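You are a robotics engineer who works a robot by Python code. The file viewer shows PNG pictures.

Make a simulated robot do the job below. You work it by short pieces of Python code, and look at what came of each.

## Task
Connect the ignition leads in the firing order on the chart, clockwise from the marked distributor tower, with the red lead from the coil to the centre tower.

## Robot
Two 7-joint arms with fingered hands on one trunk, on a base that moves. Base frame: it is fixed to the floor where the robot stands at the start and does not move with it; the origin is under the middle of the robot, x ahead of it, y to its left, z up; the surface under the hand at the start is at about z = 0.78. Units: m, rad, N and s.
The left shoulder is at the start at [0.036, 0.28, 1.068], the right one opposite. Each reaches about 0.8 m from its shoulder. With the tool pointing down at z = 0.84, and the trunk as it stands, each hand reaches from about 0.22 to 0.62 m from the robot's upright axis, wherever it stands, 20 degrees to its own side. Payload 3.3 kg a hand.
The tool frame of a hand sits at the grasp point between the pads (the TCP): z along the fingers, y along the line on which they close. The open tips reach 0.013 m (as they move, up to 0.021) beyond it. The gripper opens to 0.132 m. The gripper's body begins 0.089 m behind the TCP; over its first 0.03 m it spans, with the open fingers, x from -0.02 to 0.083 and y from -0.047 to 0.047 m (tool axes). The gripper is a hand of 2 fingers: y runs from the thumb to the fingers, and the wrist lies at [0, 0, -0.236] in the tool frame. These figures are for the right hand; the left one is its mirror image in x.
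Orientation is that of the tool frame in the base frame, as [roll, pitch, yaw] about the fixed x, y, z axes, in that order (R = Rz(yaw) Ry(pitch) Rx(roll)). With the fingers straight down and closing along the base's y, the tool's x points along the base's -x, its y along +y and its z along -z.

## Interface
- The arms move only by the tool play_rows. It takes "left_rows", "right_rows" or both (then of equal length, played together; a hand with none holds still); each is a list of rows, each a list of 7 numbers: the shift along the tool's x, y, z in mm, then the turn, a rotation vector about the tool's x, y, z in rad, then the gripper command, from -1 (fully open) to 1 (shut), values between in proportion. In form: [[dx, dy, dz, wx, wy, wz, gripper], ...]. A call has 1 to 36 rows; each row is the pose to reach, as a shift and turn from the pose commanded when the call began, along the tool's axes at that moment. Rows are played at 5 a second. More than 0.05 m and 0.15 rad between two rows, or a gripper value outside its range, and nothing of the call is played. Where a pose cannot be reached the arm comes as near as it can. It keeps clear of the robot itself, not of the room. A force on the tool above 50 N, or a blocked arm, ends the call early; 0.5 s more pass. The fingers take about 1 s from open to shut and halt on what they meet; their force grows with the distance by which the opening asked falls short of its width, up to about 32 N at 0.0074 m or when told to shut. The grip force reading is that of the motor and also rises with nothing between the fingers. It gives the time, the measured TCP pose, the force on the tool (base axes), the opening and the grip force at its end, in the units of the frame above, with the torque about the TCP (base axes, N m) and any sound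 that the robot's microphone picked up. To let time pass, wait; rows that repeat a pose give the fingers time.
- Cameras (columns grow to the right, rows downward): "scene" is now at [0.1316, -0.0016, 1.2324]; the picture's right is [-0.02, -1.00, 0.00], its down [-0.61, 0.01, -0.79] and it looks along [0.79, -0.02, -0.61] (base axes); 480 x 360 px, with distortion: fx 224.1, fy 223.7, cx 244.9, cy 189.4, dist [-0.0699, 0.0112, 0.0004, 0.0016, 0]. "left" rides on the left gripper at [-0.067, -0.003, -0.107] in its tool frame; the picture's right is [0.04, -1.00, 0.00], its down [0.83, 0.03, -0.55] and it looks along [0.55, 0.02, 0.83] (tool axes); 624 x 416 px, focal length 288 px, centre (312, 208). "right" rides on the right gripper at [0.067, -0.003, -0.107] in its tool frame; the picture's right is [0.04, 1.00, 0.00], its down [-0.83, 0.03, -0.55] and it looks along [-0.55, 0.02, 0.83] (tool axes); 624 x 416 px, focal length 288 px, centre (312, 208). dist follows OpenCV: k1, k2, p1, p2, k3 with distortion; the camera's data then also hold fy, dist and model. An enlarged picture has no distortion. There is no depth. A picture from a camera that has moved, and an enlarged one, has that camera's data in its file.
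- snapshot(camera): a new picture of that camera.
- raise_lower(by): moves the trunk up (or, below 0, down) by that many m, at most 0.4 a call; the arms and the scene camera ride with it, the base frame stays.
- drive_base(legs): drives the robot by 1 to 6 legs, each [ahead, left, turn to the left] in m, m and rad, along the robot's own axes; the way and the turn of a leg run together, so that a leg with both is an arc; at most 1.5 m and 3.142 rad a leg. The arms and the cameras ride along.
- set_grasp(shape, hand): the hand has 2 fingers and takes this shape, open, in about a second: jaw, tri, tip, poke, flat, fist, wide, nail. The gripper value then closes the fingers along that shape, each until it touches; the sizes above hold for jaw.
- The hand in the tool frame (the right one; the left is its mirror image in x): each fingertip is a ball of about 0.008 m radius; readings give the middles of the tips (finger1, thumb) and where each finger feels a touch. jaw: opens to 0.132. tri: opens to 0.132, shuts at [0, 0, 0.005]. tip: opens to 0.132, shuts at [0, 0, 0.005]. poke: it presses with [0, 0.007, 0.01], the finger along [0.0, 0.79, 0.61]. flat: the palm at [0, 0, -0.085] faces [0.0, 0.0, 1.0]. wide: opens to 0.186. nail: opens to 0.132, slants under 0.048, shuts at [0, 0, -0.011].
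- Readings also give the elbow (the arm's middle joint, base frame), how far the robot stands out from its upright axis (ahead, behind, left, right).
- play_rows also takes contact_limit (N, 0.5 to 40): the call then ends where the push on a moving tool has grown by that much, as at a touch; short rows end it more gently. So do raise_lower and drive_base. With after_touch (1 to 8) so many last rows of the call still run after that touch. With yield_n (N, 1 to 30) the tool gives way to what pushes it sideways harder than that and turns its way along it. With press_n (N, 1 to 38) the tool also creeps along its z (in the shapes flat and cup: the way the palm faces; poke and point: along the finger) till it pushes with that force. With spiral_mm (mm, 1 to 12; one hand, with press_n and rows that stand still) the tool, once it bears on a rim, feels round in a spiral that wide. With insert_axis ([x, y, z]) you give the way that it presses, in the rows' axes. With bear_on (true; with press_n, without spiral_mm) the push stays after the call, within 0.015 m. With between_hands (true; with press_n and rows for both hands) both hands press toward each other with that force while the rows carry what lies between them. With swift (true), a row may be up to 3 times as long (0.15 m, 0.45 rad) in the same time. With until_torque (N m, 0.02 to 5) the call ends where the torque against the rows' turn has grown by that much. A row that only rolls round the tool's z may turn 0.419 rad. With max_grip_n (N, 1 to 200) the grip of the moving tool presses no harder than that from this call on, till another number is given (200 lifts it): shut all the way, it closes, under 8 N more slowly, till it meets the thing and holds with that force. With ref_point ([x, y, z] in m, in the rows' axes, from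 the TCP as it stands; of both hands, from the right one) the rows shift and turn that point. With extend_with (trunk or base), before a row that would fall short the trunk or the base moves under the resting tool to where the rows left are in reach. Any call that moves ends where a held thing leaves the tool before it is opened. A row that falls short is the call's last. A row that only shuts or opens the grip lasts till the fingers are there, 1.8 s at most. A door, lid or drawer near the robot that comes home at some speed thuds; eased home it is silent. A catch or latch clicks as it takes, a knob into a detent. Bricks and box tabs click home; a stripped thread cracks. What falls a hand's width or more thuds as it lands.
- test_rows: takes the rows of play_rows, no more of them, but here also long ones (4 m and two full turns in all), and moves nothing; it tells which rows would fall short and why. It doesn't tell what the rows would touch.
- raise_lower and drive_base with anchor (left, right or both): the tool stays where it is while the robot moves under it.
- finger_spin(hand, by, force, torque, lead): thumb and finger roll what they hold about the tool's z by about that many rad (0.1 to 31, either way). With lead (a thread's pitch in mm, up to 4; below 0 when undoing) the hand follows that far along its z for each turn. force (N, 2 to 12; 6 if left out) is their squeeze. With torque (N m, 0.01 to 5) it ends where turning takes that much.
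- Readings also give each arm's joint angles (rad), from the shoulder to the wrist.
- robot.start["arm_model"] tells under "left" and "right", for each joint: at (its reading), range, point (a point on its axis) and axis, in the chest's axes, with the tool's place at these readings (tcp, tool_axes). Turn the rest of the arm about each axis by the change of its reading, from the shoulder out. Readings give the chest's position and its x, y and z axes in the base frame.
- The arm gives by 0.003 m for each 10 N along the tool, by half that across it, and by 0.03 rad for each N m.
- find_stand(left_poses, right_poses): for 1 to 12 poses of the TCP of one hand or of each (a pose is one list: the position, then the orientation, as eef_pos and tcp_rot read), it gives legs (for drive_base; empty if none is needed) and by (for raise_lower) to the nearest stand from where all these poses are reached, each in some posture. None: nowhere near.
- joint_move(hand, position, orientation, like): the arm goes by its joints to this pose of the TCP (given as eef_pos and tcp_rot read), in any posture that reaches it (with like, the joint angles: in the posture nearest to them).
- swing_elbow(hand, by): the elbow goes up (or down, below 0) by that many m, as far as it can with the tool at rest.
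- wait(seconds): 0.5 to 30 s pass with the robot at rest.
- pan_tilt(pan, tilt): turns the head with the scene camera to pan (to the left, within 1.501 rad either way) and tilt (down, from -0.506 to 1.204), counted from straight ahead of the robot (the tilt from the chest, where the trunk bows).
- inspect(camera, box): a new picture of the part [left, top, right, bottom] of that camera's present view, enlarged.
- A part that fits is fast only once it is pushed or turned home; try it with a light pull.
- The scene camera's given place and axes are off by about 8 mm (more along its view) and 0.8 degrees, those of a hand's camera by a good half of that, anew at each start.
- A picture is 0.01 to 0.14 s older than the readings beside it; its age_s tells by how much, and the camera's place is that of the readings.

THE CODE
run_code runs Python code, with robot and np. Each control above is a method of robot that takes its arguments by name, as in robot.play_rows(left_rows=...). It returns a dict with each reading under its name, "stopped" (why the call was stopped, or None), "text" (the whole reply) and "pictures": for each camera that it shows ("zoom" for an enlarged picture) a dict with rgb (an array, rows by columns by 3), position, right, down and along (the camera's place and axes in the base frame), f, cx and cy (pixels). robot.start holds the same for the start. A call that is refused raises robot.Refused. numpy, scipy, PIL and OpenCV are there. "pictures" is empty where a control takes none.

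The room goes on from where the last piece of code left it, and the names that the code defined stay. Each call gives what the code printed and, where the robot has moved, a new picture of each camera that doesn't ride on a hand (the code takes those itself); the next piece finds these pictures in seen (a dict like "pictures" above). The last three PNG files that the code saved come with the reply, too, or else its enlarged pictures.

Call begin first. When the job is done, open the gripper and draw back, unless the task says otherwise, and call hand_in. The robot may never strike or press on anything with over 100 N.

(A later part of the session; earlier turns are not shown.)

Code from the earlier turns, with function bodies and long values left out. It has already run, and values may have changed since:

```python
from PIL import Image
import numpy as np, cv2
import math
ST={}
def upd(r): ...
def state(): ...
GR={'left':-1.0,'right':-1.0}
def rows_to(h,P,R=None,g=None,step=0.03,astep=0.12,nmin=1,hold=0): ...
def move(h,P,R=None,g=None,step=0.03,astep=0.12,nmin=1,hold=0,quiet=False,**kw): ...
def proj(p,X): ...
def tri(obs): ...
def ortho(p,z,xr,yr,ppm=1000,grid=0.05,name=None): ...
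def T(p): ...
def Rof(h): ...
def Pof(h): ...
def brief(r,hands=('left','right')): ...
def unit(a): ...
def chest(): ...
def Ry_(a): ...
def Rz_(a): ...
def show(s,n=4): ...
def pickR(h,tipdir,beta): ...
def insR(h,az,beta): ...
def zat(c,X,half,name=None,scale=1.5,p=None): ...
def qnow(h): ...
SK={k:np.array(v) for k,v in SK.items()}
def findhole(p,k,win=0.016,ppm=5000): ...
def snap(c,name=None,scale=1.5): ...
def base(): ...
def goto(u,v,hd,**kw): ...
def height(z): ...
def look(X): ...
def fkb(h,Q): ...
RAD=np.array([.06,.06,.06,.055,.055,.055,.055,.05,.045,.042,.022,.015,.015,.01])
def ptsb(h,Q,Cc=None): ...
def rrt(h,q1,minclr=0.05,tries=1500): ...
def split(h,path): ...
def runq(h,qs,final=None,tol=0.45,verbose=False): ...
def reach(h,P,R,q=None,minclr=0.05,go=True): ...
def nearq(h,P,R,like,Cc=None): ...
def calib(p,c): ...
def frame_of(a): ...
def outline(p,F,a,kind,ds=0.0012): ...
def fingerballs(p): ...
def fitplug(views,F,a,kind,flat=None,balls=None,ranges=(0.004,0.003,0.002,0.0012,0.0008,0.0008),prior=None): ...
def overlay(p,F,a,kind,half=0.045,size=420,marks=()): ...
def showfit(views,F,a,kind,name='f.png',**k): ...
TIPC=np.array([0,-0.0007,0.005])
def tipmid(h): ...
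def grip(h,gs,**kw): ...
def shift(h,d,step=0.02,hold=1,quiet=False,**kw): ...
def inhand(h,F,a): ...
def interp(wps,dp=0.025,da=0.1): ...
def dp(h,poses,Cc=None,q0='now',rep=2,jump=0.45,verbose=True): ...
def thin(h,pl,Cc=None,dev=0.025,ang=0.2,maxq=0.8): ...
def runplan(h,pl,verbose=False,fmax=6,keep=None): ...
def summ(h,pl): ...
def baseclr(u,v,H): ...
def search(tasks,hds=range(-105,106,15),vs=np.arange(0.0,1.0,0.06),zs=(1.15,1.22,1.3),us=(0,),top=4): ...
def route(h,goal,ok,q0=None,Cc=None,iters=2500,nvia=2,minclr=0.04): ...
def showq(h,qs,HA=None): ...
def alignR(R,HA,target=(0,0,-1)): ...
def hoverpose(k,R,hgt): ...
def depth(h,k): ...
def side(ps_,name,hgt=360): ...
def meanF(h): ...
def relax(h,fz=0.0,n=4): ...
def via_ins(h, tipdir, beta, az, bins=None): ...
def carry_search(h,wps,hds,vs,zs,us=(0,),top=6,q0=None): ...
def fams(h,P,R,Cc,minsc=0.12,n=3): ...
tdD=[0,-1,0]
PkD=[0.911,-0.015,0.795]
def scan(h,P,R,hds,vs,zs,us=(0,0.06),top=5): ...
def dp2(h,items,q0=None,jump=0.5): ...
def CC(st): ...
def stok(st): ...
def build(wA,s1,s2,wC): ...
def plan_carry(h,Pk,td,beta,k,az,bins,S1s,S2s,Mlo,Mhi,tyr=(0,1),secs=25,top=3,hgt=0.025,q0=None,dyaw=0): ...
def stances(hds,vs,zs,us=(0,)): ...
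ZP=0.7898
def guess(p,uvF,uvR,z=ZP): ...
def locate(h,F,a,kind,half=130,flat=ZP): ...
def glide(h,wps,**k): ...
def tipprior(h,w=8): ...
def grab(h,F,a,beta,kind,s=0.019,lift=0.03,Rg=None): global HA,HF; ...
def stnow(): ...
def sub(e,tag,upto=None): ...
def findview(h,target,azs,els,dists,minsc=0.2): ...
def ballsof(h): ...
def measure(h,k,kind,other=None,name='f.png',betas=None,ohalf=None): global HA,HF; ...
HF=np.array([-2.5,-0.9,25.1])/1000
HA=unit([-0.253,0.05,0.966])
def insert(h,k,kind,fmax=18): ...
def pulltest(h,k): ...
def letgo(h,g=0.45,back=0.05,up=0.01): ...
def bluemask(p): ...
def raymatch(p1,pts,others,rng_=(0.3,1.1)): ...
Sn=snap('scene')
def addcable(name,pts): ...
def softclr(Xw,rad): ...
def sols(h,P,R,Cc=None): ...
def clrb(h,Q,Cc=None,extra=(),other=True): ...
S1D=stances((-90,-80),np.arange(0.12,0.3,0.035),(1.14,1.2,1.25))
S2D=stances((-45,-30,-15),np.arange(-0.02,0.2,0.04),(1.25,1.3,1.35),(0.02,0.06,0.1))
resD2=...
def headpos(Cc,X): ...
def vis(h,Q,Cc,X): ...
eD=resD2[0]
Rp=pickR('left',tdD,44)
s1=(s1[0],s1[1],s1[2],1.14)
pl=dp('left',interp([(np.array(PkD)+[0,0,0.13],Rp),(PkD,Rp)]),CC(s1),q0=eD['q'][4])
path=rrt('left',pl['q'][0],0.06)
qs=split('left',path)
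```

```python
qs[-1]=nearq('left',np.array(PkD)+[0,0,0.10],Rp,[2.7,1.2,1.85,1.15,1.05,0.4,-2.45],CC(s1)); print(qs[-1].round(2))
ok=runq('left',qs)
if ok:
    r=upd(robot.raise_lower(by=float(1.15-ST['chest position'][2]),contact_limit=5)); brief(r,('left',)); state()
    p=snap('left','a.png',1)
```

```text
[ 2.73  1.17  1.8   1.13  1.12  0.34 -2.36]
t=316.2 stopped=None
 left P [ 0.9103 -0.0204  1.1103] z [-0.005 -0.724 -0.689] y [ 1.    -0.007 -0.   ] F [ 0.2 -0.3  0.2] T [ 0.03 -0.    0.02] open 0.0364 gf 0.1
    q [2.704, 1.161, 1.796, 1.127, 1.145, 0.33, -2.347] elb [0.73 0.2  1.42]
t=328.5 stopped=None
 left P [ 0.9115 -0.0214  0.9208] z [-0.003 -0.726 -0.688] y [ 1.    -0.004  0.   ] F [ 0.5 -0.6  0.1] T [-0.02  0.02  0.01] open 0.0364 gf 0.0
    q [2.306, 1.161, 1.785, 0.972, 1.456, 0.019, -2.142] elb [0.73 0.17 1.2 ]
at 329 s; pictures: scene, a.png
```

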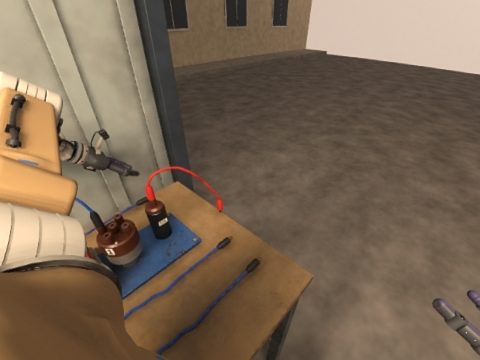

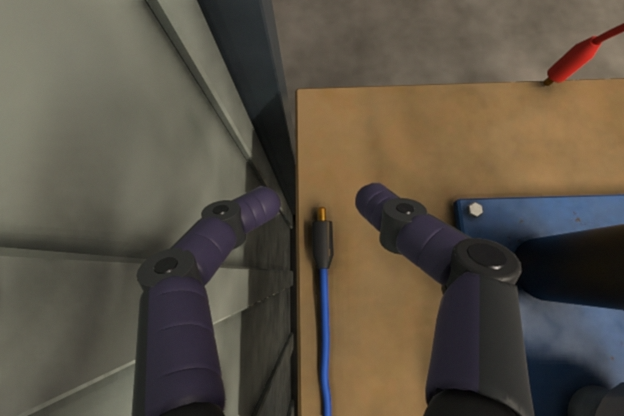

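```python
F,a=guess(p,(322,221),(324,268))
F,a,p1=locate('left',F,a,'pin',90)
Rg=pickR('left',[a[0],a[1],0],44); G=F-0.019*a
if glide('left',[(G-Rg@TIPC+[0,0,0.10],Rg),(G-Rg@TIPC+[0,0,0.035],Rg)]):
    F,a,p2=locate('left',F,a,'pin'); showfit([p2],F,a,'pin',half=0.05)
    try: print(robot.test_rows(left_rows=rows_to('left',G-Rg@TIPC,Rg,step=0.01))['text'])
    except Exception as ex: print(ex)
```

```text
plug [ 0.9065 -0.0375  0.7898] [-0.011 -1.     0.   ] 0.94
cost 0.47 minsc 0.11 endsc 0.37 q0 [ 2.46  1.17  1.79  1.02  1.36  0.14 -2.2 ] qend [ 2.54  1.37  2.1   1.05  0.97  0.36 -2.52] segs 1
t=330.7 stopped=None
 left P [ 0.9067 -0.0142  0.8295] z [-0.006 -0.696 -0.718] y [ 1.    -0.009  0.001] F [ 0.5  0.  -0.2] T [ 0.03 -0.    0.01] open 0.0364 gf 0.1
    q [2.456, 1.353, 2.122, 1.044, 1.023, 0.316, -2.485] elb [0.74 0.2  1.17]
plug [ 0.9066 -0.0368  0.7898] [-0.01 -1.    0.  ] 0.96
every row is in reach
left fingertips at the last pose, as now bent (base frame): [[0.889, -0.287, 0.789], [0.84, -0.271, 0.79]]
at 331 s; pictures: scene, f.png
```

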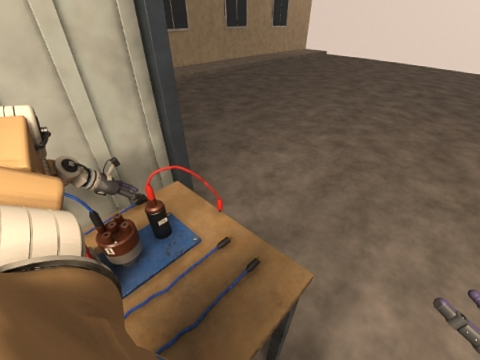

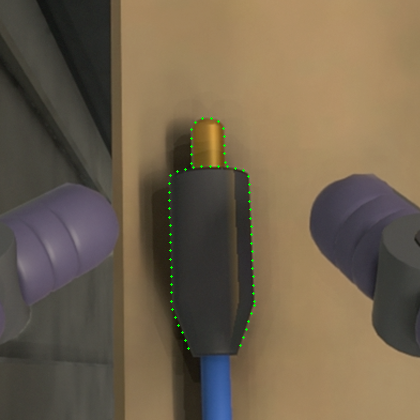

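```python
def grab(h,F,a,beta,kind,s=0.019,lift=0.03,Rg=None,ease=0.0006):
    global HF,HA
    Rg=pickR(h,[a[0],a[1],0],beta) if Rg is None else Rg; G=F-s*a
    r=move(h,G-Rg@TIPC+[0,0,0.008],Rg,step=0.01,hold=1,contact_limit=4,quiet=True)
    if r['stopped']: brief(r,(h,)); return False
    r=move(h,Pof(h)+[0,0,-0.011],step=0.001,contact_limit=2.5,quiet=True); print('touch at',tipmid(h).round(4),'aim',G.round(4),bool(r['stopped']),r.get(h+'_touch'))
    if tipmid(h)[2]>0.7935: brief(r,(h,)); return False
    shift(h,[0,0,ease],quiet=True)
    r=grip(h,[g for g in (0.45,0.55,0.62,0.68,0.75) if g>GR[h]]+[1,1,1]); print('grip',r[h+'_opening'],r[h+'_finger_force'],r.get(h+'_touch'))
    if not 0.016<r[h+'_opening']<0.026: return False
    r=shift(h,[0,0,lift],step=0.008,contact_limit=6); state()
    p=zat(h,Pof(h),170); F0=tipmid(h)+(s+0.002)*a
    Fh,ah,qq=fitplug([p],F0,a,kind,prior=tipprior(h)); print(qq); HF,HA=inhand(h,Fh,ah); showfit([p],Fh,ah,kind,half=0.05,size=360); return True
grab('left',F,a,44,'pin',ease=0.001)
```

```text
touch at [ 0.9068 -0.0186  0.791 ] aim [ 0.9068 -0.0178  0.7898] True [None, [0.0056, -0.0298, 0.0138]]
grip 0.0185 31.8 [[-0.0001, 0.0085, 0.0028], [-0.0004, -0.0099, 0.0031]]
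t=339.9 stopped=None
 left P [ 0.9088 -0.0147  0.8238] z [-0.007 -0.694 -0.72 ] y [ 1.    -0.008 -0.001] F [0.2 0.1 0. ] T [0.04 0.03 0.01] open 0.0184 gf 31.9
    q [2.435, 1.374, 2.162, 1.016, 1.009, 0.335, -2.487] elb [0.74 0.2  1.16]
  >> left_touch: [[0.0, 0.0075, 0.0024], [-0.0003, -0.0098, 0.0031]]
  >> left joints allow a turn about the tool's z of: [0.873, -5.585]
0.81
in hand: F [-13.4  -1.   15.7] axis [-0.716  0.019  0.697] beta 44.2 tips at s=-18.6 off [-0.   0.2 -0. ]
at 340 s; pictures: scene, f.png
```

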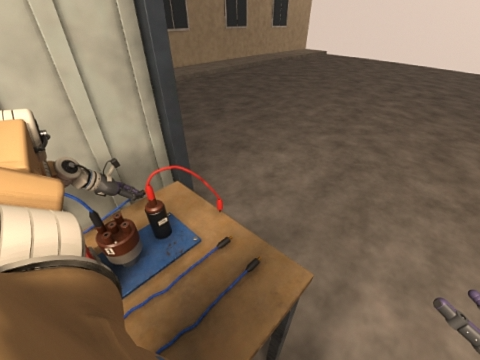

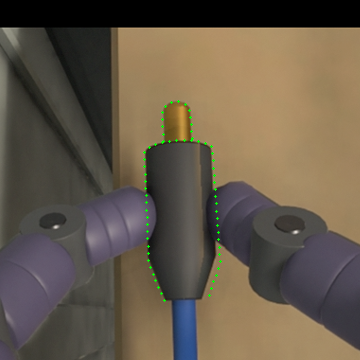

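```python
s1=stnow()
res=plan_carry('left',Pof('left'),[a[0],a[1],0],44,'FR',25,36,[s1],[(u,v,s1[2],z) for u in (0.08,0.11,0.14) for v in np.arange(0.3,0.56,0.04) for z in (1.15,1.2,1.25,1.3)],[0.72,0.0,1.05],[0.85,0.1,1.12],q0=qnow('left'),secs=25,top=4)
e=res[0]
for q,sc,t,(P,R) in list(zip(e['q'],e['sc'],e['tag'],e['pose']))[::2]: print(t,q.round(2),round(sc,2),np.round(P,2),(R@HA).round(2))
```

```text
tried 315 stands 1 26
J 1.05 minsc 0.17 end 0.26 [  0.17   0.27 -90.16   1.15] [ 8.000e-02  4.200e-01 -9.016e+01  1.300e+00] [0.72 0.08 1.05] tp 0.58 ty 0.41 [ 2.5  1.4  2.1  1.   1.   0.4 -2.5] [ 1.4 -0.1  2.1  1.4  0.3  0.6 -2.6]
J 1.05 minsc 0.17 end 0.26 [  0.17   0.27 -90.16   1.15] [ 8.000e-02  4.200e-01 -9.016e+01  1.300e+00] [0.72 0.08 1.05] tp 0.58 ty 0.41 [ 2.5  1.4  2.1  1.   1.   0.4 -2.5] [ 1.4 -0.1  2.1  1.4  0.3  0.6 -2.6]
J 1.05 minsc 0.17 end 0.26 [  0.17   0.27 -90.16   1.15] [ 8.000e-02  4.200e-01 -9.016e+01  1.300e+00] [0.72 0.08 1.05] tp 0.58 ty 0.41 [ 2.5  1.4  2.1  1.   1.   0.4 -2.5] [ 1.4 -0.1  2.1  1.4  0.3  0.6 -2.6]
J 1.05 minsc 0.17 end 0.26 [  0.17   0.27 -90.16   1.15] [ 8.000e-02  4.200e-01 -9.016e+01  1.300e+00] [0.72 0.08 1.05] tp 0.58 ty 0.41 [ 2.5  1.4  2.1  1.   1.   0.4 -2.5] [ 1.4 -0.1  2.1  1.4  0.3  0.6 -2.6]
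A [ 2.52  1.38  2.15  1.02  0.96  0.37 -2.52] 0.34 [ 0.91 -0.01  0.82] [ 0.01 -1.   -0.  ]
A [ 2.62  1.21  1.86  1.1   1.15  0.3  -2.36] 0.32 [ 0.91 -0.01  0.89] [ 0.01 -1.   -0.  ]
A [ 2.79  1.07  1.7   1.15  1.2   0.37 -2.28] 0.17 [ 0.91 -0.01  0.95] [ 0.01 -1.   -0.  ]
A [ 2.69  0.79  1.64  1.39  1.19  0.49 -2.36] 0.27 [0.86 0.01 0.98] [-0.1  -0.96 -0.25]
A [ 2.61  0.53  1.62  1.58  1.15  0.65 -2.44] 0.32 [0.81 0.03 1.  ] [-0.19 -0.86 -0.48]
A [ 2.54  0.23  1.61  1.81  1.02  0.76 -2.6 ] 0.4 [0.77 0.06 1.03] [-0.22 -0.7  -0.68]
A [ 2.48 -0.06  1.64  1.99  0.84  0.87 -2.76] 0.24 [0.72 0.08 1.05] [-0.23 -0.49 -0.84]
B [ 2.28 -0.    1.72  2.08  0.83  0.62 -2.76] 0.24 [0.72 0.08 1.05] [-0.23 -0.49 -0.84]
B [ 2.23  0.12  1.99  2.11  0.6   0.42 -2.76] 0.24 [0.72 0.08 1.05] [-0.23 -0.49 -0.84]
B [ 2.22  0.27  2.16  1.7   0.5   0.66 -2.6 ] 0.4 [0.72 0.08 1.05] [-0.23 -0.49 -0.84]
B [ 2.1   0.47  2.32  1.15  0.51  0.97 -2.44] 0.25 [0.72 0.08 1.05] [-0.23 -0.49 -0.84]
C [ 2.05  0.4   2.31  1.18  0.45  0.95 -2.52] 0.26 [0.72 0.09 1.05] [-0.22 -0.41 -0.89]
C [ 1.96  0.26  2.29  1.24  0.32  0.91 -2.68] 0.28 [0.72 0.09 1.04] [-0.17 -0.24 -0.95]
C [ 1.85  0.09  2.22  1.35  0.27  0.79 -2.76] 0.24 [0.72 0.1  1.03] [-0.08 -0.1  -0.99]
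C [ 1.7  -0.1   2.09  1.48  0.28  0.63 -2.76] 0.24 [0.72 0.1  1.03] [ 0.06  0.   -1.  ]
C [ 1.52 -0.17  2.05  1.47  0.27  0.54 -2.68] 0.23 [0.72 0.1  0.99] [ 0.14  0.04 -0.99]
at 340 s; pictures: none, as the robot has not moved
```

```python
ok=runplan('left',sub(e,'A'),verbose=True); look([0.75,0.12,1.0])
def tipprior(h,w=3):
    tm=tipmid(h); R=Rof(h); cs=R[:,0]*(1 if h=='right' else -1)
    def pr(Fx,ax):
        n=unit(np.cross(R[:,1],ax)); n*=np.sign(n@(cs-R[:,2])); d=tm-0.002*n-Fx; return np.repeat((d-(d@ax)*ax)*1000,w)
    return pr
F,a,vs=measure('left','FR','pin','scene',betas=(28,36,44,52))
```

```text
0 [ 0.908 -0.016  0.953] dq 0.03 F [ 0.6  0.3 -0.2] 0.0184
1 [0.791 0.047 1.014] dq 0.07 F [-0.   0.7 -0.4] 0.0184
2 [0.719 0.085 1.051] dq 0.07 F [-0.1  0.3 -0.1] 0.0184
t=345.1 stopped=None
 left P [0.7187 0.0852 1.0509] z [ 0.102  0.2   -0.975] y [ 0.894 -0.447  0.002] F [-0.1  0.3 -0.1] T [-0.05 -0.01 -0.01] open 0.0184 gf 31.9
    q [2.438, -0.066, 1.578, 2.007, 0.902, 0.857, -2.758] elb [0.46 0.04 1.36]
  >> left_touch: [[0.0, 0.0082, 0.0022], [0.0, -0.0105, 0.003]]
hole hand None
 hand only [ -6.6 -28.4 101. ] [-0.244 -0.542 -0.804] 0.8
 hole scene (array([ 9.6, -9.2,  0. ]), 0.0)
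 other only [ -5.9 -30.4 103.2] [-0.236 -0.612 -0.755] 0.93
 both [ -7.7 -30.2 103.3] [-0.258 -0.565 -0.784] 0.88
in hand: F [-15.1  -1.1  14.1] axis [-0.782  0.026  0.623] beta 38.5 tips at s=-18.7 off [0.3 0.4 0.4]
at 347 s; pictures: scene, f.png
```

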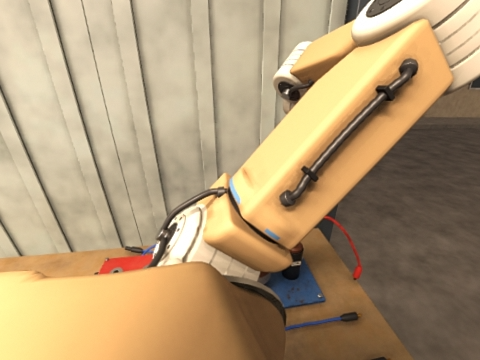

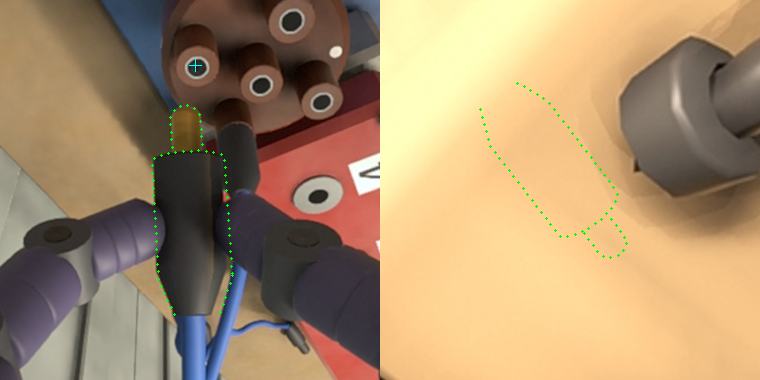

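```python
F,a,vs=measure('left','FR','pin',None,betas=(36,44),name='tmp.jpg')
def anchored(h,u,v,hd):
    u0,v0,h0=base(); du,dv=u-u0,v-v0; dh=math.radians(hd)-h0; hm=h0+dh/2; k=1 if abs(dh)<1e-3 else (dh/2)/math.sin(dh/2)
    r=upd(robot.drive_base(legs=[[float(k*(du*math.cos(hm)+dv*math.sin(hm))),float(k*(-du*math.sin(hm)+dv*math.cos(hm))),float(dh)]],anchor=h)); print(np.round(stnow(),3)); brief(r,(h,)); return r
r=upd(robot.raise_lower(by=float(1.29-ST['chest position'][2]),anchor='left')); brief(r,('left',))
if not r['stopped']: r=anchored('left',0.085,0.42,-90)
look([0.72,0.1,0.95])
```

```text
hole hand None
 hand only [ -6.7 -28.5 101.2] [-0.249 -0.547 -0.8  ] 0.81
in hand: F [-13.7  -1.   16.6] axis [-0.765  0.027  0.643] beta 40.0 tips at s=-19.2 off [-1.2  0.3 -1.5]
t=350.4 stopped=None
 left P [0.7182 0.0836 1.0505] z [ 0.098  0.204 -0.974] y [ 0.894 -0.449 -0.004] F [-0.2 -0.8 -0.8] T [-0.04 -0.01 -0.05] open 0.0183 gf 32.1
    q [2.131, 0.07, 1.829, 2.107, 0.815, 0.428, -2.735] elb [ 0.5  -0.    1.43]
  >> left_touch: [[-0.0003, 0.0076, 0.0035], [0.0, -0.0102, 0.0036]]
[ 8.7000e-02  4.1700e-01 -8.9813e+01  1.2870e+00]
t=354.6 stopped=None
 left P [0.7223 0.0795 1.0493] z [ 0.096  0.206 -0.974] y [ 0.896 -0.445 -0.005] F [0.1 0.  0.1] T [-0.05  0.03  0.01] open 0.0183 gf 32.3
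    q [2.061, 0.431, 2.152, 1.112, 0.836, 0.92, -2.215] elb [0.51 0.16 1.39]
  >> left_touch: [[-0.0007, 0.0078, 0.0034], [-0.0002, -0.0096, 0.0026]]
at 356 s; pictures: scene, 403_zoom.png
```

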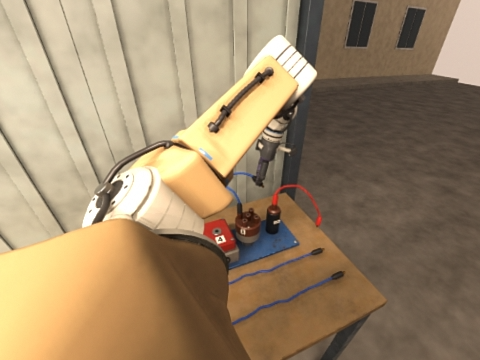

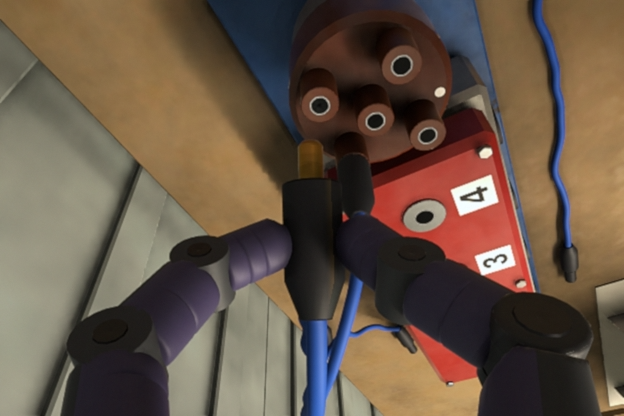

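```python
F,a,vs=measure('left','FR','pin','scene',betas=(32,40))
for az in (20,28,36):
    P,R=hoverpose('FR',insR('left',az,38),0.045); print(az)
    pl=dp('left',interp([(Pof('left'),Rof('left')),(P+[0,0,0.04],R),(P,R),(P-[0,0,0.045],R)]),jump=0.6); summ('left',pl)
    if pl: print('vis',vis('left',pl['q'][-3:],chest(),SK['FR']+[0,0,0.02]).round(3))
```

```text
hole hand None
 hand only [ -4.1 -34.9 101. ] [-0.316 -0.626 -0.713] 0.74
 hole scene (array([ 0.3, -0.3,  0. ]), 0.9)
 other only [ -3.7 -32.4  99.7] [-0.317 -0.602 -0.733] 0.83
 both [ -3.  -33.   98.7] [-0.303 -0.605 -0.737] 0.79
in hand: F [-13.9  -0.8  18.1] axis [-0.826  0.001  0.564] beta 34.3 tips at s=-20.0 off [-2.8 -0.4 -4.1]
20
cost 0.52 minsc 0.10 endsc 0.16 q0 [ 2.06  0.44  2.16  1.09  0.84  0.94 -2.2 ] qend [ 1.58 -0.16  2.34  1.53 -0.1   0.45 -2.84] segs 2
vis [-0.039 -0.042 -0.042]
28
cost 0.34 minsc 0.17 endsc 0.24 q0 [ 2.06  0.44  2.16  1.09  0.84  0.94 -2.2 ] qend [ 1.55 -0.11  2.3   1.38 -0.04  0.66 -2.76] segs 2
vis [-0.039 -0.042 -0.042]
36
cost 0.26 minsc 0.14 endsc 0.14 q0 [ 2.06  0.44  2.16  1.09  0.84  0.94 -2.2 ] qend [ 1.37 -0.07  1.84  1.11  0.71  0.79 -2.2 ] segs 2
vis [-0.054 -0.056 -0.056]
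at 356 s; pictures: scene, f.png
```

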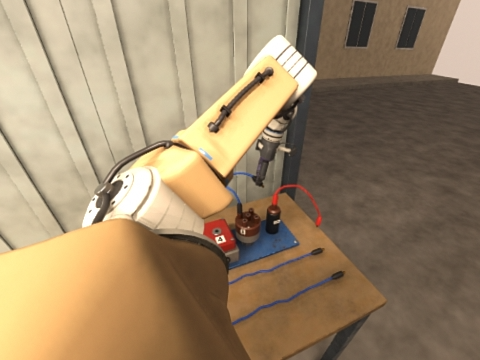

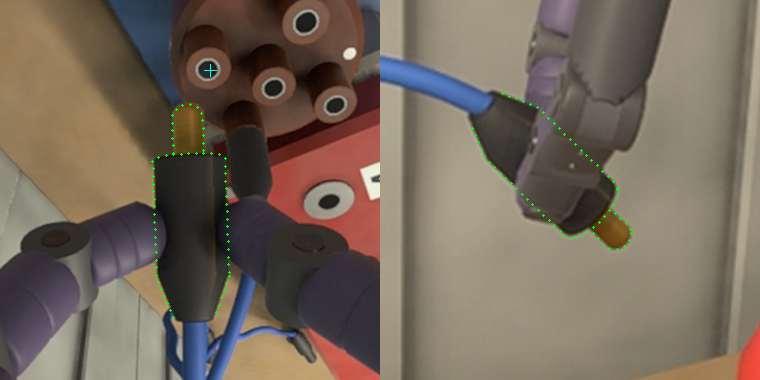

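```python
P,R=hoverpose('FR',insR('left',25,34),0.07)
ok=glide('left',[(P,R)])
F,a,vs=measure('left','FR','pin',None,betas=(18,26,34))
```

```text
cost 0.28 minsc 0.13 endsc 0.13 q0 [ 2.06  0.44  2.16  1.09  0.84  0.94 -2.2 ] qend [ 1.57 -0.27  1.92  1.57  0.39  0.56 -2.68] segs 1
t=358.1 stopped=None
 left P [0.7137 0.1001 1.0217] z [ 0.748  0.347 -0.566] y [ 0.42  -0.908 -0.003] F [-0.1 -0.7  0. ] T [-0.01  0.02  0.01] open 0.0186 gf 32.5
    q [1.515, -0.284, 1.834, 1.573, 0.485, 0.532, -2.63] elb [0.31 0.11 1.26]
  >> left_touch: [[0.0004, 0.0073, 0.0034], [-0.0002, -0.0105, 0.0032]]
hole hand None
 hand only [ 0.1  0.2 67.1] [ 0.189  0.091 -0.978] 0.99
in hand: F [-14.9  -0.9  21.2] axis [-0.688  0.002  0.726] beta 46.6 tips at s=-23.5 off [-1.4 -0.3 -1.3]
at 360 s; pictures: scene, f.png
```

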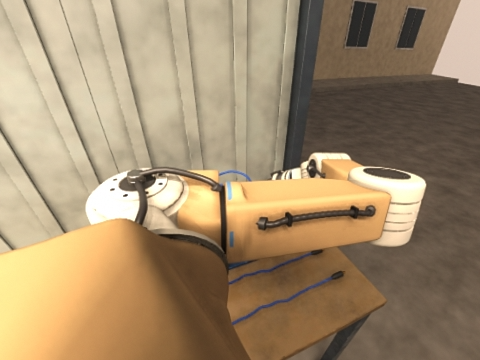

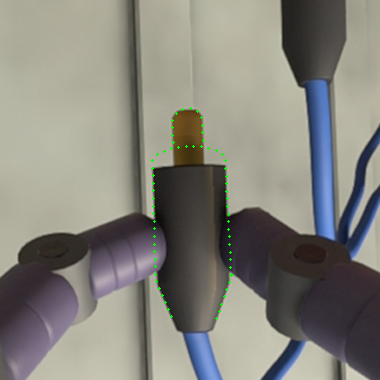

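```python
def edgescore(p,F,a,kind,balls):
    im=cv2.GaussianBlur(np.sqrt(np.asarray(p['rgb'],np.float32)+4),(0,0),1.2); o,pxm=outline(p,F,a,kind); keep=np.ones(len(o),bool); H,W=im.shape[:2]
    for X,r in balls:
        d=(X-p['position'])@p['along']
        if d>0.01: keep&=np.linalg.norm(o[:,:2]-proj(p,X),axis=1)>r*p['f']/d
    o=o[keep]; k=max(0.0006*pxm,1.5); g=lambda U:cv2.remap(im,(U[None,:,0]-0.5).astype(np.float32),(U[None,:,1]-0.5).astype(np.float32),cv2.INTER_LINEAR,borderMode=cv2.BORDER_REPLICATE)[0]
    return float(np.minimum(np.linalg.norm(g(o[:,:2]+k*o[:,2:4])-g(o[:,:2]-k*o[:,2:4]),axis=1)/2.5,1).mean())
def pivoted(h,HF0,HA0,db):
    tm=np.mean(ST[h+'_fingertips'],0); Rr=Ry_(math.radians(db)*(1 if HA0[0]<0 else -1)); return tm+Rr@(HF0-tm),Rr@HA0
def handfit(h,ph,kind,HF0,HA0,dbs=range(-30,31,6),w=2.0):
    R=Rof(h);P=Pof(h); tm=tipmid(h); balls=ballsof(h); tmt=np.mean(ST[h+'_fingertips'],0)
    d0=tmt-HF0; off0=(d0-(d0@HA0)*HA0)@unit(np.cross([0,1,0],HA0))
    def pr(Fx,ax): return np.repeat(((tm-Fx)@unit(np.cross(R[:,1],ax))-off0)*1000*0.5,int(8*w))
    out=[]
    for db in dbs:
        f,aa=pivoted(h,HF0,HA0,db); F1,a1,_=fitplug([ph],P+R@f,R@aa,kind,prior=pr,ranges=(0.0025,0.0015,0.001,0.0008)); out.append((edgescore(ph,F1,a1,kind,balls),F1,a1))
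    out.sort(key=lambda t:-t[0]); print([(round(s,2),round(math.degrees(math.atan2((R.T@a1)[2],abs((R.T@a1)[0]))),1)) for s,_,a1 in out[:4]]); return out[0][1],out[0][2],out[0][0]
HF2=np.array([-13.9,-0.8,18.1])/1000; HA2=unit([-0.826,0.001,0.564])
ph=zat('left',tipmid('left'),150)
F,a,s=handfit('left',ph,'pin',HF2,HA2,range(-24,7,4)); HF,HA=inhand('left',F,a); print(F-SK['FR'],a); showfit([ph],F,a,'pin',half=0.04,size=400)
```

```text
[(0.83, 38.8), (0.83, 38.7), (0.83, 38.9), (0.83, 39.0)]
in hand: F [-15.1  -0.8  21.1] axis [-0.779  0.005  0.627] beta 38.8 tips at s=-23.1 off [-3.1 -0.2 -3.8]
[-5.61374397e-05  4.62766772e-05  6.70301642e-02] [ 0.06923731  0.0316228  -0.99709889]
at 363 s; pictures: f.png
```

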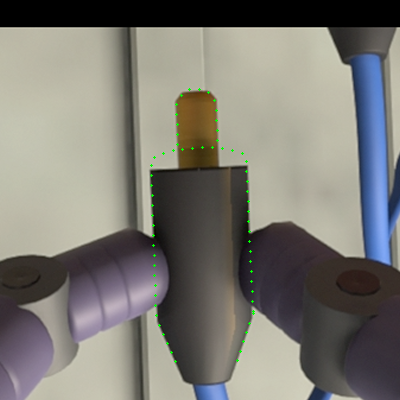

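```python
def handfit(h,ph,kind,HF0,HA0,dbs=range(-30,31,6),w=2.0,dss=(-0.003,0,0.003)):
    R=Rof(h);P=Pof(h); tm=tipmid(h); balls=ballsof(h); tmt=np.mean(ST[h+'_fingertips'],0)
    d0=tmt-HF0; off0=(d0-(d0@HA0)*HA0)@unit(np.cross([0,1,0],HA0))
    def pr(Fx,ax): return np.repeat(((tm-Fx)@unit(np.cross(R[:,1],ax))-off0)*1000*0.5,int(8*w))
    out=[]
    for db in dbs:
      for ds in dss:
        f,aa=pivoted(h,HF0,HA0,db); F1,a1,_=fitplug([ph],P+R@(f+ds*aa),R@aa,kind,prior=pr,ranges=(0.002,0.0012,0.0008)); out.append((edgescore(ph,F1,a1,kind,balls),F1,a1))
    out.sort(key=lambda t:-t[0]); print([(round(s,2),round(math.degrees(math.atan2((R.T@a1)[2],abs((R.T@a1)[0]))),1)) for s,_,a1 in out[:6]]); return out[0][1],out[0][2],out[0][0]
F,a,s=handfit('left',ph,'pin',HF2,HA2,range(-20,1,5),dss=(-0.003,0,0.003)); HF,HA=inhand('left',F,a); print((F-SK['FR']).round(4),a.round(3))
F3,a3,_=fitplug([ph],F,a,'pin',ranges=(0.001,0.0008)); inhand('left',F3,a3)
Image.fromarray(np.hstack([overlay(ph,F,a,'pin',0.035,400),overlay(ph,F3,a3,'pin',0.035,400)])).save('f.png')
```

```text
[(1.0, 21.2), (0.83, 38.9), (0.83, 39.1), (0.83, 39.0), (0.83, 38.3), (0.82, 38.2)]
in hand: F [-16.2  -0.8  14.4] axis [-0.932  0.009  0.362] beta 21.2 tips at s=-19.2 off [-1.8 -0.3 -4.7]
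[-0.0056 -0.0026  0.0698] [-0.206 -0.101 -0.973]
in hand: F [-15.7  -0.8  17.1] axis [-0.914  0.009  0.406] beta 24.0 tips at s=-20.0 off [-2.8 -0.2 -6.2]
at 363 s; pictures: f.png
```

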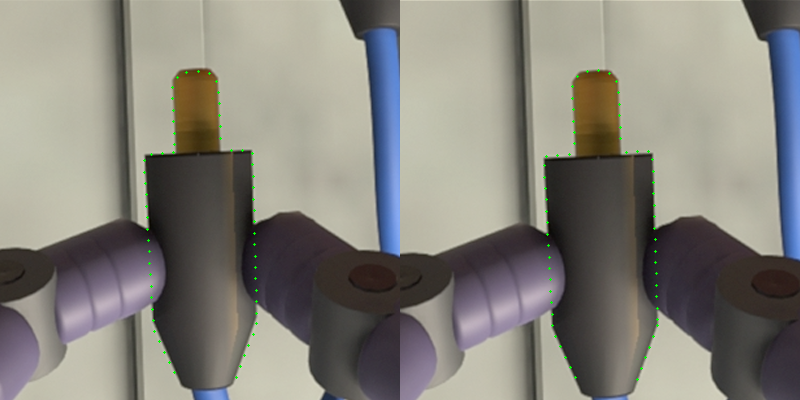

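```python
HF3,HA3=HF.copy(),HA.copy()
for az in (-5,5,15):
    P,R=hoverpose('FR',insR('left',az,21),0.0); out=[]
    for st in stances((-110,-100,-90,-80),np.arange(0.34,0.66,0.04),(1.15,1.2,1.25,1.3),(0.02,0.06,0.1,0.14)):
        if not stok(st): continue
        Cc=CC(st); s=sols('left',P+[0,0,0.02],R,Cc)
        if s is None: continue
        m=(s['q'][:,2]>0.9)&(s['q'][:,6]<-1.2)&(s['sc']>0.1)
        if not m.any(): continue
        vv=vis('left',s['q'][m],Cc,SK['FR']+[0,0,0.02]); J=s['sc'][m]+np.minimum(vv,0.02)*3; i=J.argmax()
        out.append((round(float(J[i]),2),round(float(s['sc'][m][i]),2),round(float(vv[i]),3),st,s['q'][m][i].round(1).tolist()))
    out.sort(reverse=True); print(az,'here',fams('left',P+[0,0,0.02],R,chest(),0.02))
    for o in out[:3]: print('  ',o)
p=snap('left','a.png',1)
```

```text
-5 here [([0.3, -0.1, 0.4, 1.8, 1.3, -0.3, -2.0], 0.2), ([1.5, -0.3, 2.5, 1.9, -0.5, -0.1, -2.8], 0.08), ([0.4, 1.2, -0.9, 1.9, 0.1, -1.9, 0.5], 0.08)]
   (0.65, 0.6, 0.019, (0.013, 0.62, -110, 1.2), [0.9, 0.2, 1.1, 1.3, 0.9, -0.1, -2.4])
   (0.64, 0.6, 0.014, (0.013, 0.62, -110, 1.25), [0.9, 0.2, 1.2, 1.2, 0.8, -0.0, -2.2])
   (0.6, 0.6, 0.002, (0.013, 0.62, -110, 1.3), [0.7, 0.3, 1.1, 1.0, 0.8, 0.0, -2.0])
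5 here [([0.5, -0.2, 0.6, 1.6, 1.2, -0.1, -2.0], 0.12), ([1.5, -0.3, 2.4, 1.7, -0.4, 0.2, -2.8], 0.1)]
   (0.6, 0.59, 0.002, (0.013, 0.58, -110, 1.25), [1.0, 0.2, 1.4, 1.2, 0.8, 0.2, -2.3])
   (0.6, 0.59, 0.001, (0.013, 0.62, -110, 1.2), [1.2, 0.3, 1.3, 1.1, 0.8, 0.3, -2.4])
   (0.59, 0.58, 0.005, (0.053, 0.62, -110, 1.2), [1.1, 0.2, 1.3, 1.2, 0.9, 0.3, -2.4])
15 here [([0.7, -0.2, 0.8, 1.4, 1.3, 0.1, -2.0], 0.19), ([1.5, -0.3, 2.3, 1.5, -0.3, 0.5, -2.8], 0.14)]
   (0.58, 0.56, 0.008, (0.013, 0.58, -110, 1.15), [1.3, 0.3, 1.3, 1.1, 0.9, 0.4, -2.4])
   (0.57, 0.57, 0.001, (0.053, 0.58, -110, 1.2), [1.2, 0.2, 1.4, 1.2, 0.8, 0.5, -2.4])
   (0.57, 0.54, 0.011, (0.053, 0.58, -110, 1.15), [1.3, 0.2, 1.3, 1.3, 0.9, 0.4, -2.4])
at 363 s; pictures: a.png
```

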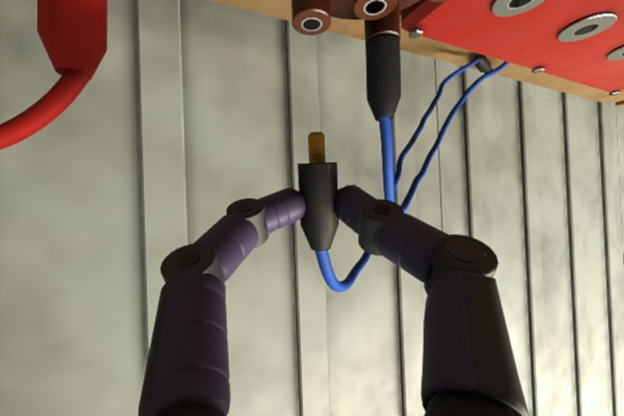

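```python
r=anchored('left',0.04,0.56,-108)
if not r['stopped']:
    r=upd(robot.raise_lower(by=float(1.21-ST['chest position'][2]),anchor='left')); brief(r,('left',))
    look([0.72,0.1,0.95])
    Rn=Rz_(math.radians(-20))@Rof('left'); P,R=hoverpose('FR',Rn,0.065)
    ok=glide('left',[(P,Rn),(P,R)],keep=None)
    state(); ph=zat('left',tipmid('left'),150)
    F,a,s=handfit('left',ph,'pin',HF,HA,range(-15,6,5),dss=(-0.0015,0.0015)); HF,HA=inhand('left',F,a); print((F-SK['FR']).round(4),a.round(3))
    side([overlay(ph,F,a,'pin',0.04,400),snap('left')],'f.png',400)
```

```text
[ 4.00000e-02  5.55000e-01 -1.07976e+02  1.29200e+00]
t=366.5 stopped=None
 left P [0.7151 0.0976 1.0219] z [ 0.748  0.35  -0.564] y [ 0.421 -0.907 -0.004] F [ 0.3  0.4 -0.4] T [-0.02  0.   -0.04] open 0.0186 gf 32.3
    q [1.489, 0.367, 1.883, 1.011, 0.515, 0.771, -2.576] elb [0.34 0.16 1.26]
  >> left_touch: [[0.0, 0.0087, 0.0029], [-0.0004, -0.0097, 0.0033]]
t=368.6 stopped=None
 left P [0.7143 0.098  1.0221] z [ 0.748  0.35  -0.564] y [ 0.421 -0.907 -0.004] F [0.  0.2 0.1] T [-0.02  0.02  0.02] open 0.0186 gf 32.4
    q [1.66, 0.311, 1.731, 1.147, 0.583, 0.768, -2.693] elb [0.33 0.15 1.22]
  >> left_touch: [[-0.0002, 0.0085, 0.0031], [-0.0009, -0.0103, 0.0032]]
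cost 0.35 minsc 0.16 endsc 0.40 q0 [ 1.66  0.31  1.72  1.13  0.6   0.77 -2.68] qend [ 1.14  0.05  1.3   1.57  0.79  0.12 -2.6 ] segs 1
t=372.3 stopped=None
 left P [0.713  0.1038 1.0157] z [ 0.927  0.082 -0.365] y [ 0.084 -0.996 -0.012] F [-0.  -0.2  0.2] T [-0.02  0.06  0.02] open 0.0186 gf 31.8
    q [1.115, 0.063, 1.264, 1.578, 0.824, 0.098, -2.594] elb [0.26 0.18 1.08]
  >> left_touch: [[-0.0001, 0.0077, 0.0026], [0.0001, -0.0101, 0.0033]]
[(1.0, 12.5), (1.0, 13.0), (1.0, 14.2), (1.0, 15.0), (1.0, 14.3), (1.0, 14.0)]
in hand: F [-17.9  -0.7  12. ] axis [-0.976  0.018  0.217] beta 12.5 tips at s=-19.4 off [-1.1 -0.2 -5. ]
[-0.0025 -0.0001  0.0636] [-0.154 -0.02  -0.988]
at 373 s; pictures: scene, f.png
```

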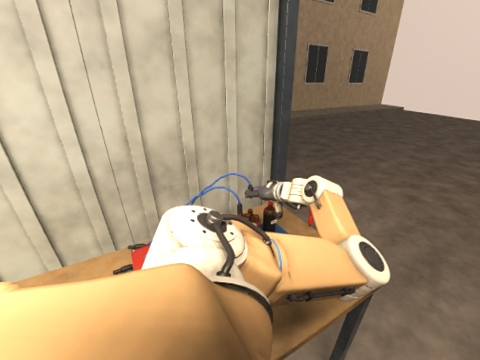

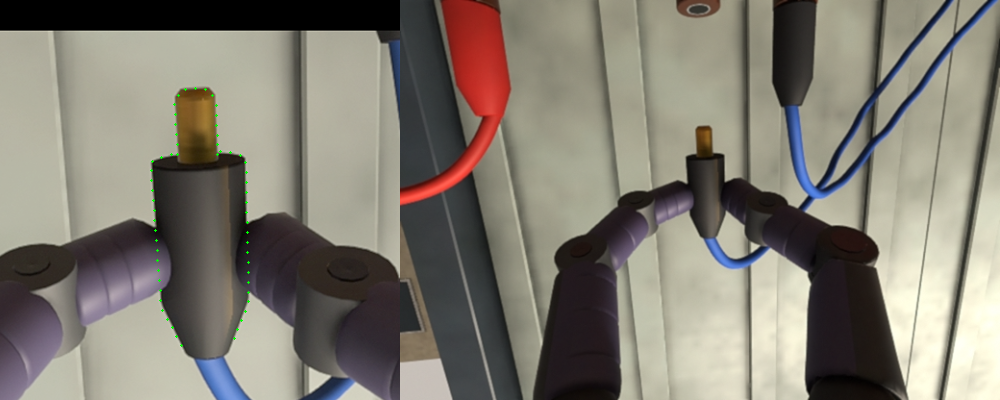

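```python
def tipto(h,k,hgt,L=0.014):
    tip=Pof(h)+Rof(h)@(HF+L*HA); return SK[k]+[0,0,hgt]-tip
def measure2(h,k,kind,other,dbs=(-8,-4,0,4),name='f.png',half=0.04):
    global HF,HA
    state(); tm=tipmid(h); ph=zat(h,tm+0.015*(Rof(h)@HA),170); L=0.014 if kind=='pin' else 0.027
    F1,a1,s=handfit(h,ph,kind,HF,HA,dbs,dss=(0,)); print('hand: tip',((F1+L*a1-SK[k])*1000).round(1),a1.round(3)); views=[ph]
    if other:
        mid=(F1+SK[k])/2+[0,0,0.008]; p0=snap(other); d=np.linalg.norm(mid-p0['position']); ps=zat(other,mid,max(p0['rgb'].shape[1]/12,p0['f']*0.085/d),p=p0)
        os_,_=findhole(ps,k); print('hole',other,None if os_ is None else (((os_[0]-SK[k])*1000).round(1),round(float(os_[2]),2)))
        if os_ is not None and os_[2]>0.7:
            e=os_[0]-SK[k]; rd=unit(SK[k]-ps['position']); ps['position']=ps['position']-(e-rd*(e@rd))
        ob=ballsof(h)+(ballsof(other) if other!='scene' else []); rd=unit(F1-ps['position']); best=None
        for dd in ([0,0,0],0.003*np.cross(rd,[0,0,1]),-0.003*np.cross(rd,[0,0,1])):
            F2,a2,_=fitplug([ps],F1+dd,a1,kind,balls=ob,ranges=(0.0025,0.0015,0.001,0.0008),prior=lambda Fx,ax:np.r_[np.repeat(((Fx-F1)@rd)*1000,20),np.repeat(((ax-a1)@rd)*30,20),np.repeat((ax-a1)*10,3)]); sc=edgescore(ps,F2,a2,kind,ob)
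            if best is None or sc>best[0]: best=(sc,F2,a2)
        sc,F2,a2=best; print('other: tip',((F2+L*a2-SK[k])*1000).round(1),a2.round(3),round(sc,2))
        Image.fromarray(np.hstack([overlay(ph,F1,a1,kind,half,380,[SK[k]]),overlay(ps,F2,a2,kind,half,380,[SK[k]])])).save(name); views.append(ps)
        # intersect the two lines of sight, for face and tip
        def cross2(X1,X2): return tri([(ph,*proj(ph,X1)),(ps,*proj(ps,X2))])
        Ft,e1=cross2(F1+L*a1,F2+L*a2); Fr,e2=cross2(F1-0.03*a1,F2-0.03*a2); a1=unit(Ft-Fr); F1=Ft-L*a1; print('both: tip',((Ft-SK[k])*1000).round(1),a1.round(3),e1)
    else: Image.fromarray(overlay(ph,F1,a1,kind,half,380,[SK[k]])).save(name)
    HF,HA=inhand(h,F1,a1); return F1,a1,views
r=shift('left',tipto('left','FR',0.012),step=0.008,contact_limit=4)
F,a,vs=measure2('left','FR','pin','scene')
```

```text
t=374.7 stopped=None
 left P [0.7188 0.1014 0.9765] z [ 0.927  0.083 -0.366] y [ 0.085 -0.996 -0.013] F [-0.4 -0.1 -1. ] T [-0.01  0.03  0.03] open 0.0186 gf 31.8
    q [1.051, 0.077, 1.318, 1.492, 0.782, 0.115, -2.484] elb [0.27 0.19 1.07]
  >> left_touch: [[0.0003, 0.008, 0.0036], [0.0005, -0.0097, 0.0034]]
  >> left joints allow a turn about the tool's z of: [0.873, -6.283]
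[(1.0, 12.6), (1.0, 12.7), (1.0, 12.6), (0.99, 12.9)]
hand: tip [ 0.6 -1.8 12. ] [-0.152 -0.016 -0.988]
hole scene (array([ 0.4, -0.5,  0. ]), 0.9)
other: tip [ 0.5 -1.3 11.4] [-0.145 -0.005 -0.989] 0.63
both: tip [ 0.5 -1.6 11.7] [-0.139 -0.011 -0.99 ] [0.4, 0.4]
in hand: F [-18.2  -0.9  12. ] axis [-0.973  0.011  0.23 ] beta 13.3 tips at s=-19.7 off [-1.1 -0.1 -4.7]
at 375 s; pictures: scene, f.png
```

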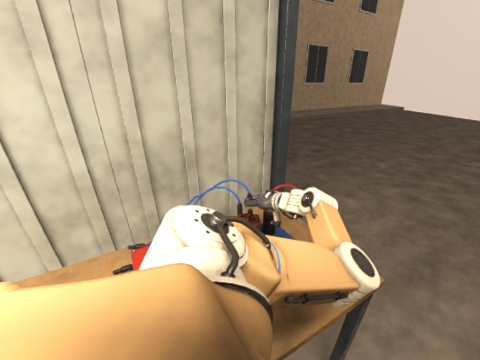

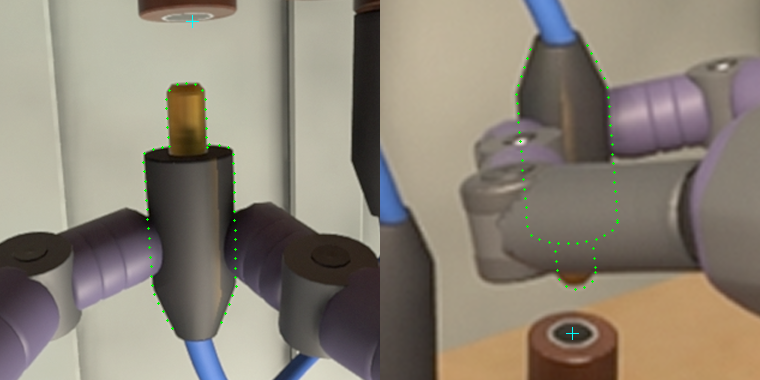

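```python
r=shift('left',[-0.0004,0.0004,-0.0155],step=0.001,contact_limit=4,hold=1); print(tipto('left','FR',0)*1000)
ph=zat('left',SK['FR']+[0,0,0.015],110); ps=zat('scene',SK['FR']+[0,0,0.015],40); side([ph,ps],'a.png',330)
```

```text
t=379.1 stopped=None
 left P [0.7177 0.1031 0.9617] z [ 0.928  0.08  -0.363] y [ 0.082 -0.997 -0.01 ] F [ 0.9 -1.3  1.1] T [-0.05 -0.    0.03] open 0.0186 gf 32.5
    q [1.021, 0.07, 1.337, 1.477, 0.766, 0.117, -2.443] elb [0.27 0.2  1.06]
  >> left_touch: [[0.0005, 0.0086, 0.0023], [0.0001, -0.0097, 0.0034]]
  >> left joints allow a turn about the tool's z of: [0.873, -6.283]
[0.20350644 0.25642217 3.4796229 ]
at 379 s; pictures: scene, a.png
```

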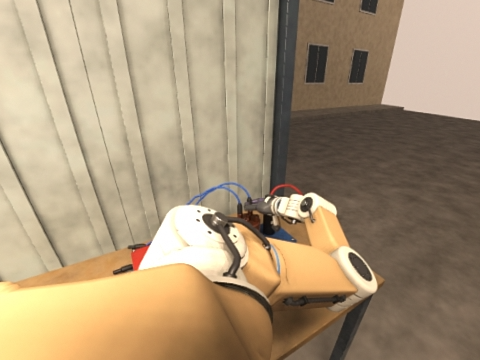

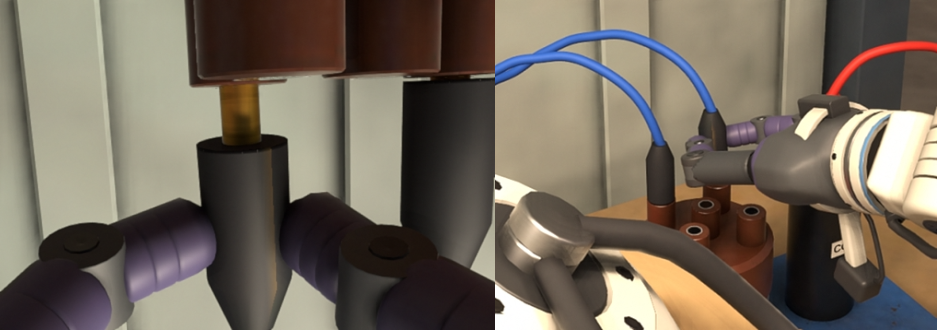

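```python
def straighten(h,k,L=0.014,down=0.002):
    global HF,HA
    R=Rof(h); a=R@HA; tm=tipmid(h); tip=Pof(h)+R@(HF+L*HA); arm=(tip-tm)@a
    d=np.r_[a[:2]*arm*0.92,-down]; r=shift(h,d,step=0.0008,contact_limit=7,hold=1,quiet=True); print('straighten',(d*1000).round(1),bool(r['stopped']),T(r[h+'_wrist_force']).round(1))
    v=R.T@np.array([0,0,-1.]); db=math.degrees(math.atan2(v[2],abs(v[0]))-math.atan2(HA[2],abs(HA[0]))); HF,HA=pivoted(h,HF,HA,db); print('axis now',(Rof(h)@HA).round(3),depth(h,k))
straighten('left','FR')
ok=insert('left','FR','pin'); print(ok)
ph=zat('left',SK['FR']+[0,0,0.015],110); ps=zat('scene',SK['FR']+[0,0,0.015],40); side([ph,ps],'a.png',330)
```

```text
straighten [-4.3 -0.4 -2. ] False [ 3.  -1.7  3.4]
axis now [ 0.003 -0.    -1.   ] [0.3 0.7 8.9]
first [0.6 2.6 4.8] True [ 2.6 -0.2  2.6] False
t=385.9 stopped=None
 left P [0.7128 0.1038 0.9499] z [ 0.932  0.082 -0.354] y [ 0.085 -0.996 -0.007] F [ 2.1  0.7 10.2] T [ 0.08 -0.1  -0.01] open 0.0187 gf 32.2
    q [0.997, 0.059, 1.347, 1.447, 0.756, 0.143, -2.393] elb [0.26 0.2  1.05]
  >> left_touch: [[-0.0003, 0.0091, 0.0031], [-0.0005, -0.0097, 0.0031]]
  >> left joints allow a turn about the tool's z of: [1.047, -6.283]
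  >> heard: snap
second [-0.2  0.8 -0.9]
True
at 386 s; pictures: scene, a.png
```

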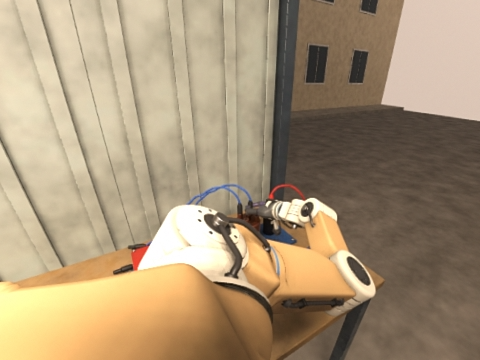

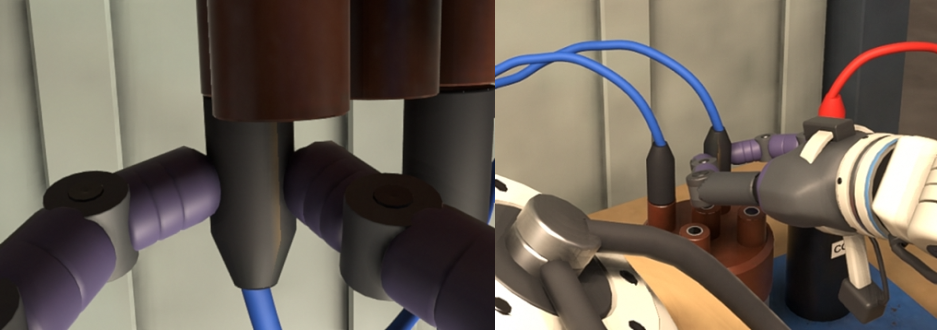

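```python
pulltest('left','FR'); r=letgo('left',0.6,0.06,0.02)
r=shift('left',[-0.02,0,0.05],quiet=True)
ph=snap('left'); ps=zat('scene',SK['FR']+[0,0.05,0.03],70); side([ph,ps],'a.png',380)
```

```text
pull [-0.5 -0.  -3. ] [-0.1  0.9 -0.5] [ 0.3 -0.5  0.8]
t=401.2 stopped=None
 left P [0.6524 0.1003 0.9699] z [ 0.928  0.081 -0.363] y [ 0.083 -0.996 -0.009] F [ 0.7 -0.9 -0.2] T [-0.02 -0.02  0.02] open 0.0273 gf 0.0
    q [1.026, -0.113, 1.26, 1.614, 0.843, 0.18, -2.45] elb [0.21 0.21 1.06]
  >> left joints allow a turn about the tool's z of: [0.698, -6.109]
at 402 s; pictures: scene, a.png
```

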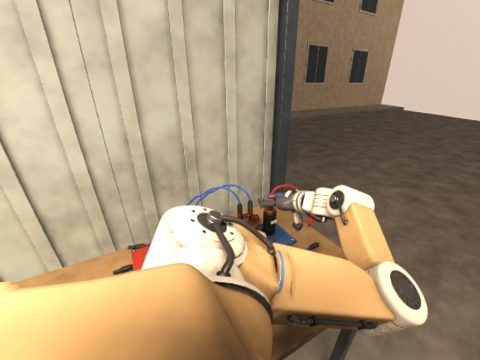

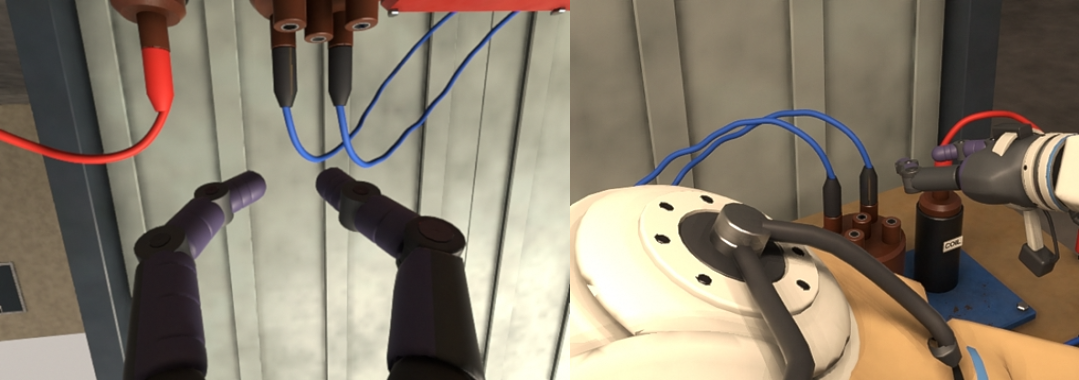

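```python
addcable('D',[[0.720,0.105,0.93],[0.725,0.11,1.0],[0.76,0.14,1.04],[0.82,0.2,1.02],[0.87,0.3,0.93],[0.89,0.4,0.84]])
height(1.33); look([0.85,0.55,0.8]); state()
Sn=zat('scene',[0.84,0.55,0.8],70); _=ortho(Sn,ZP,(0.72,0.96),(0.38,0.72),ppm=2200,grid=0.02,name='o1.png')
```

```text
chest 1.3264 None
at 406 s; pictures: scene, o1.png
```

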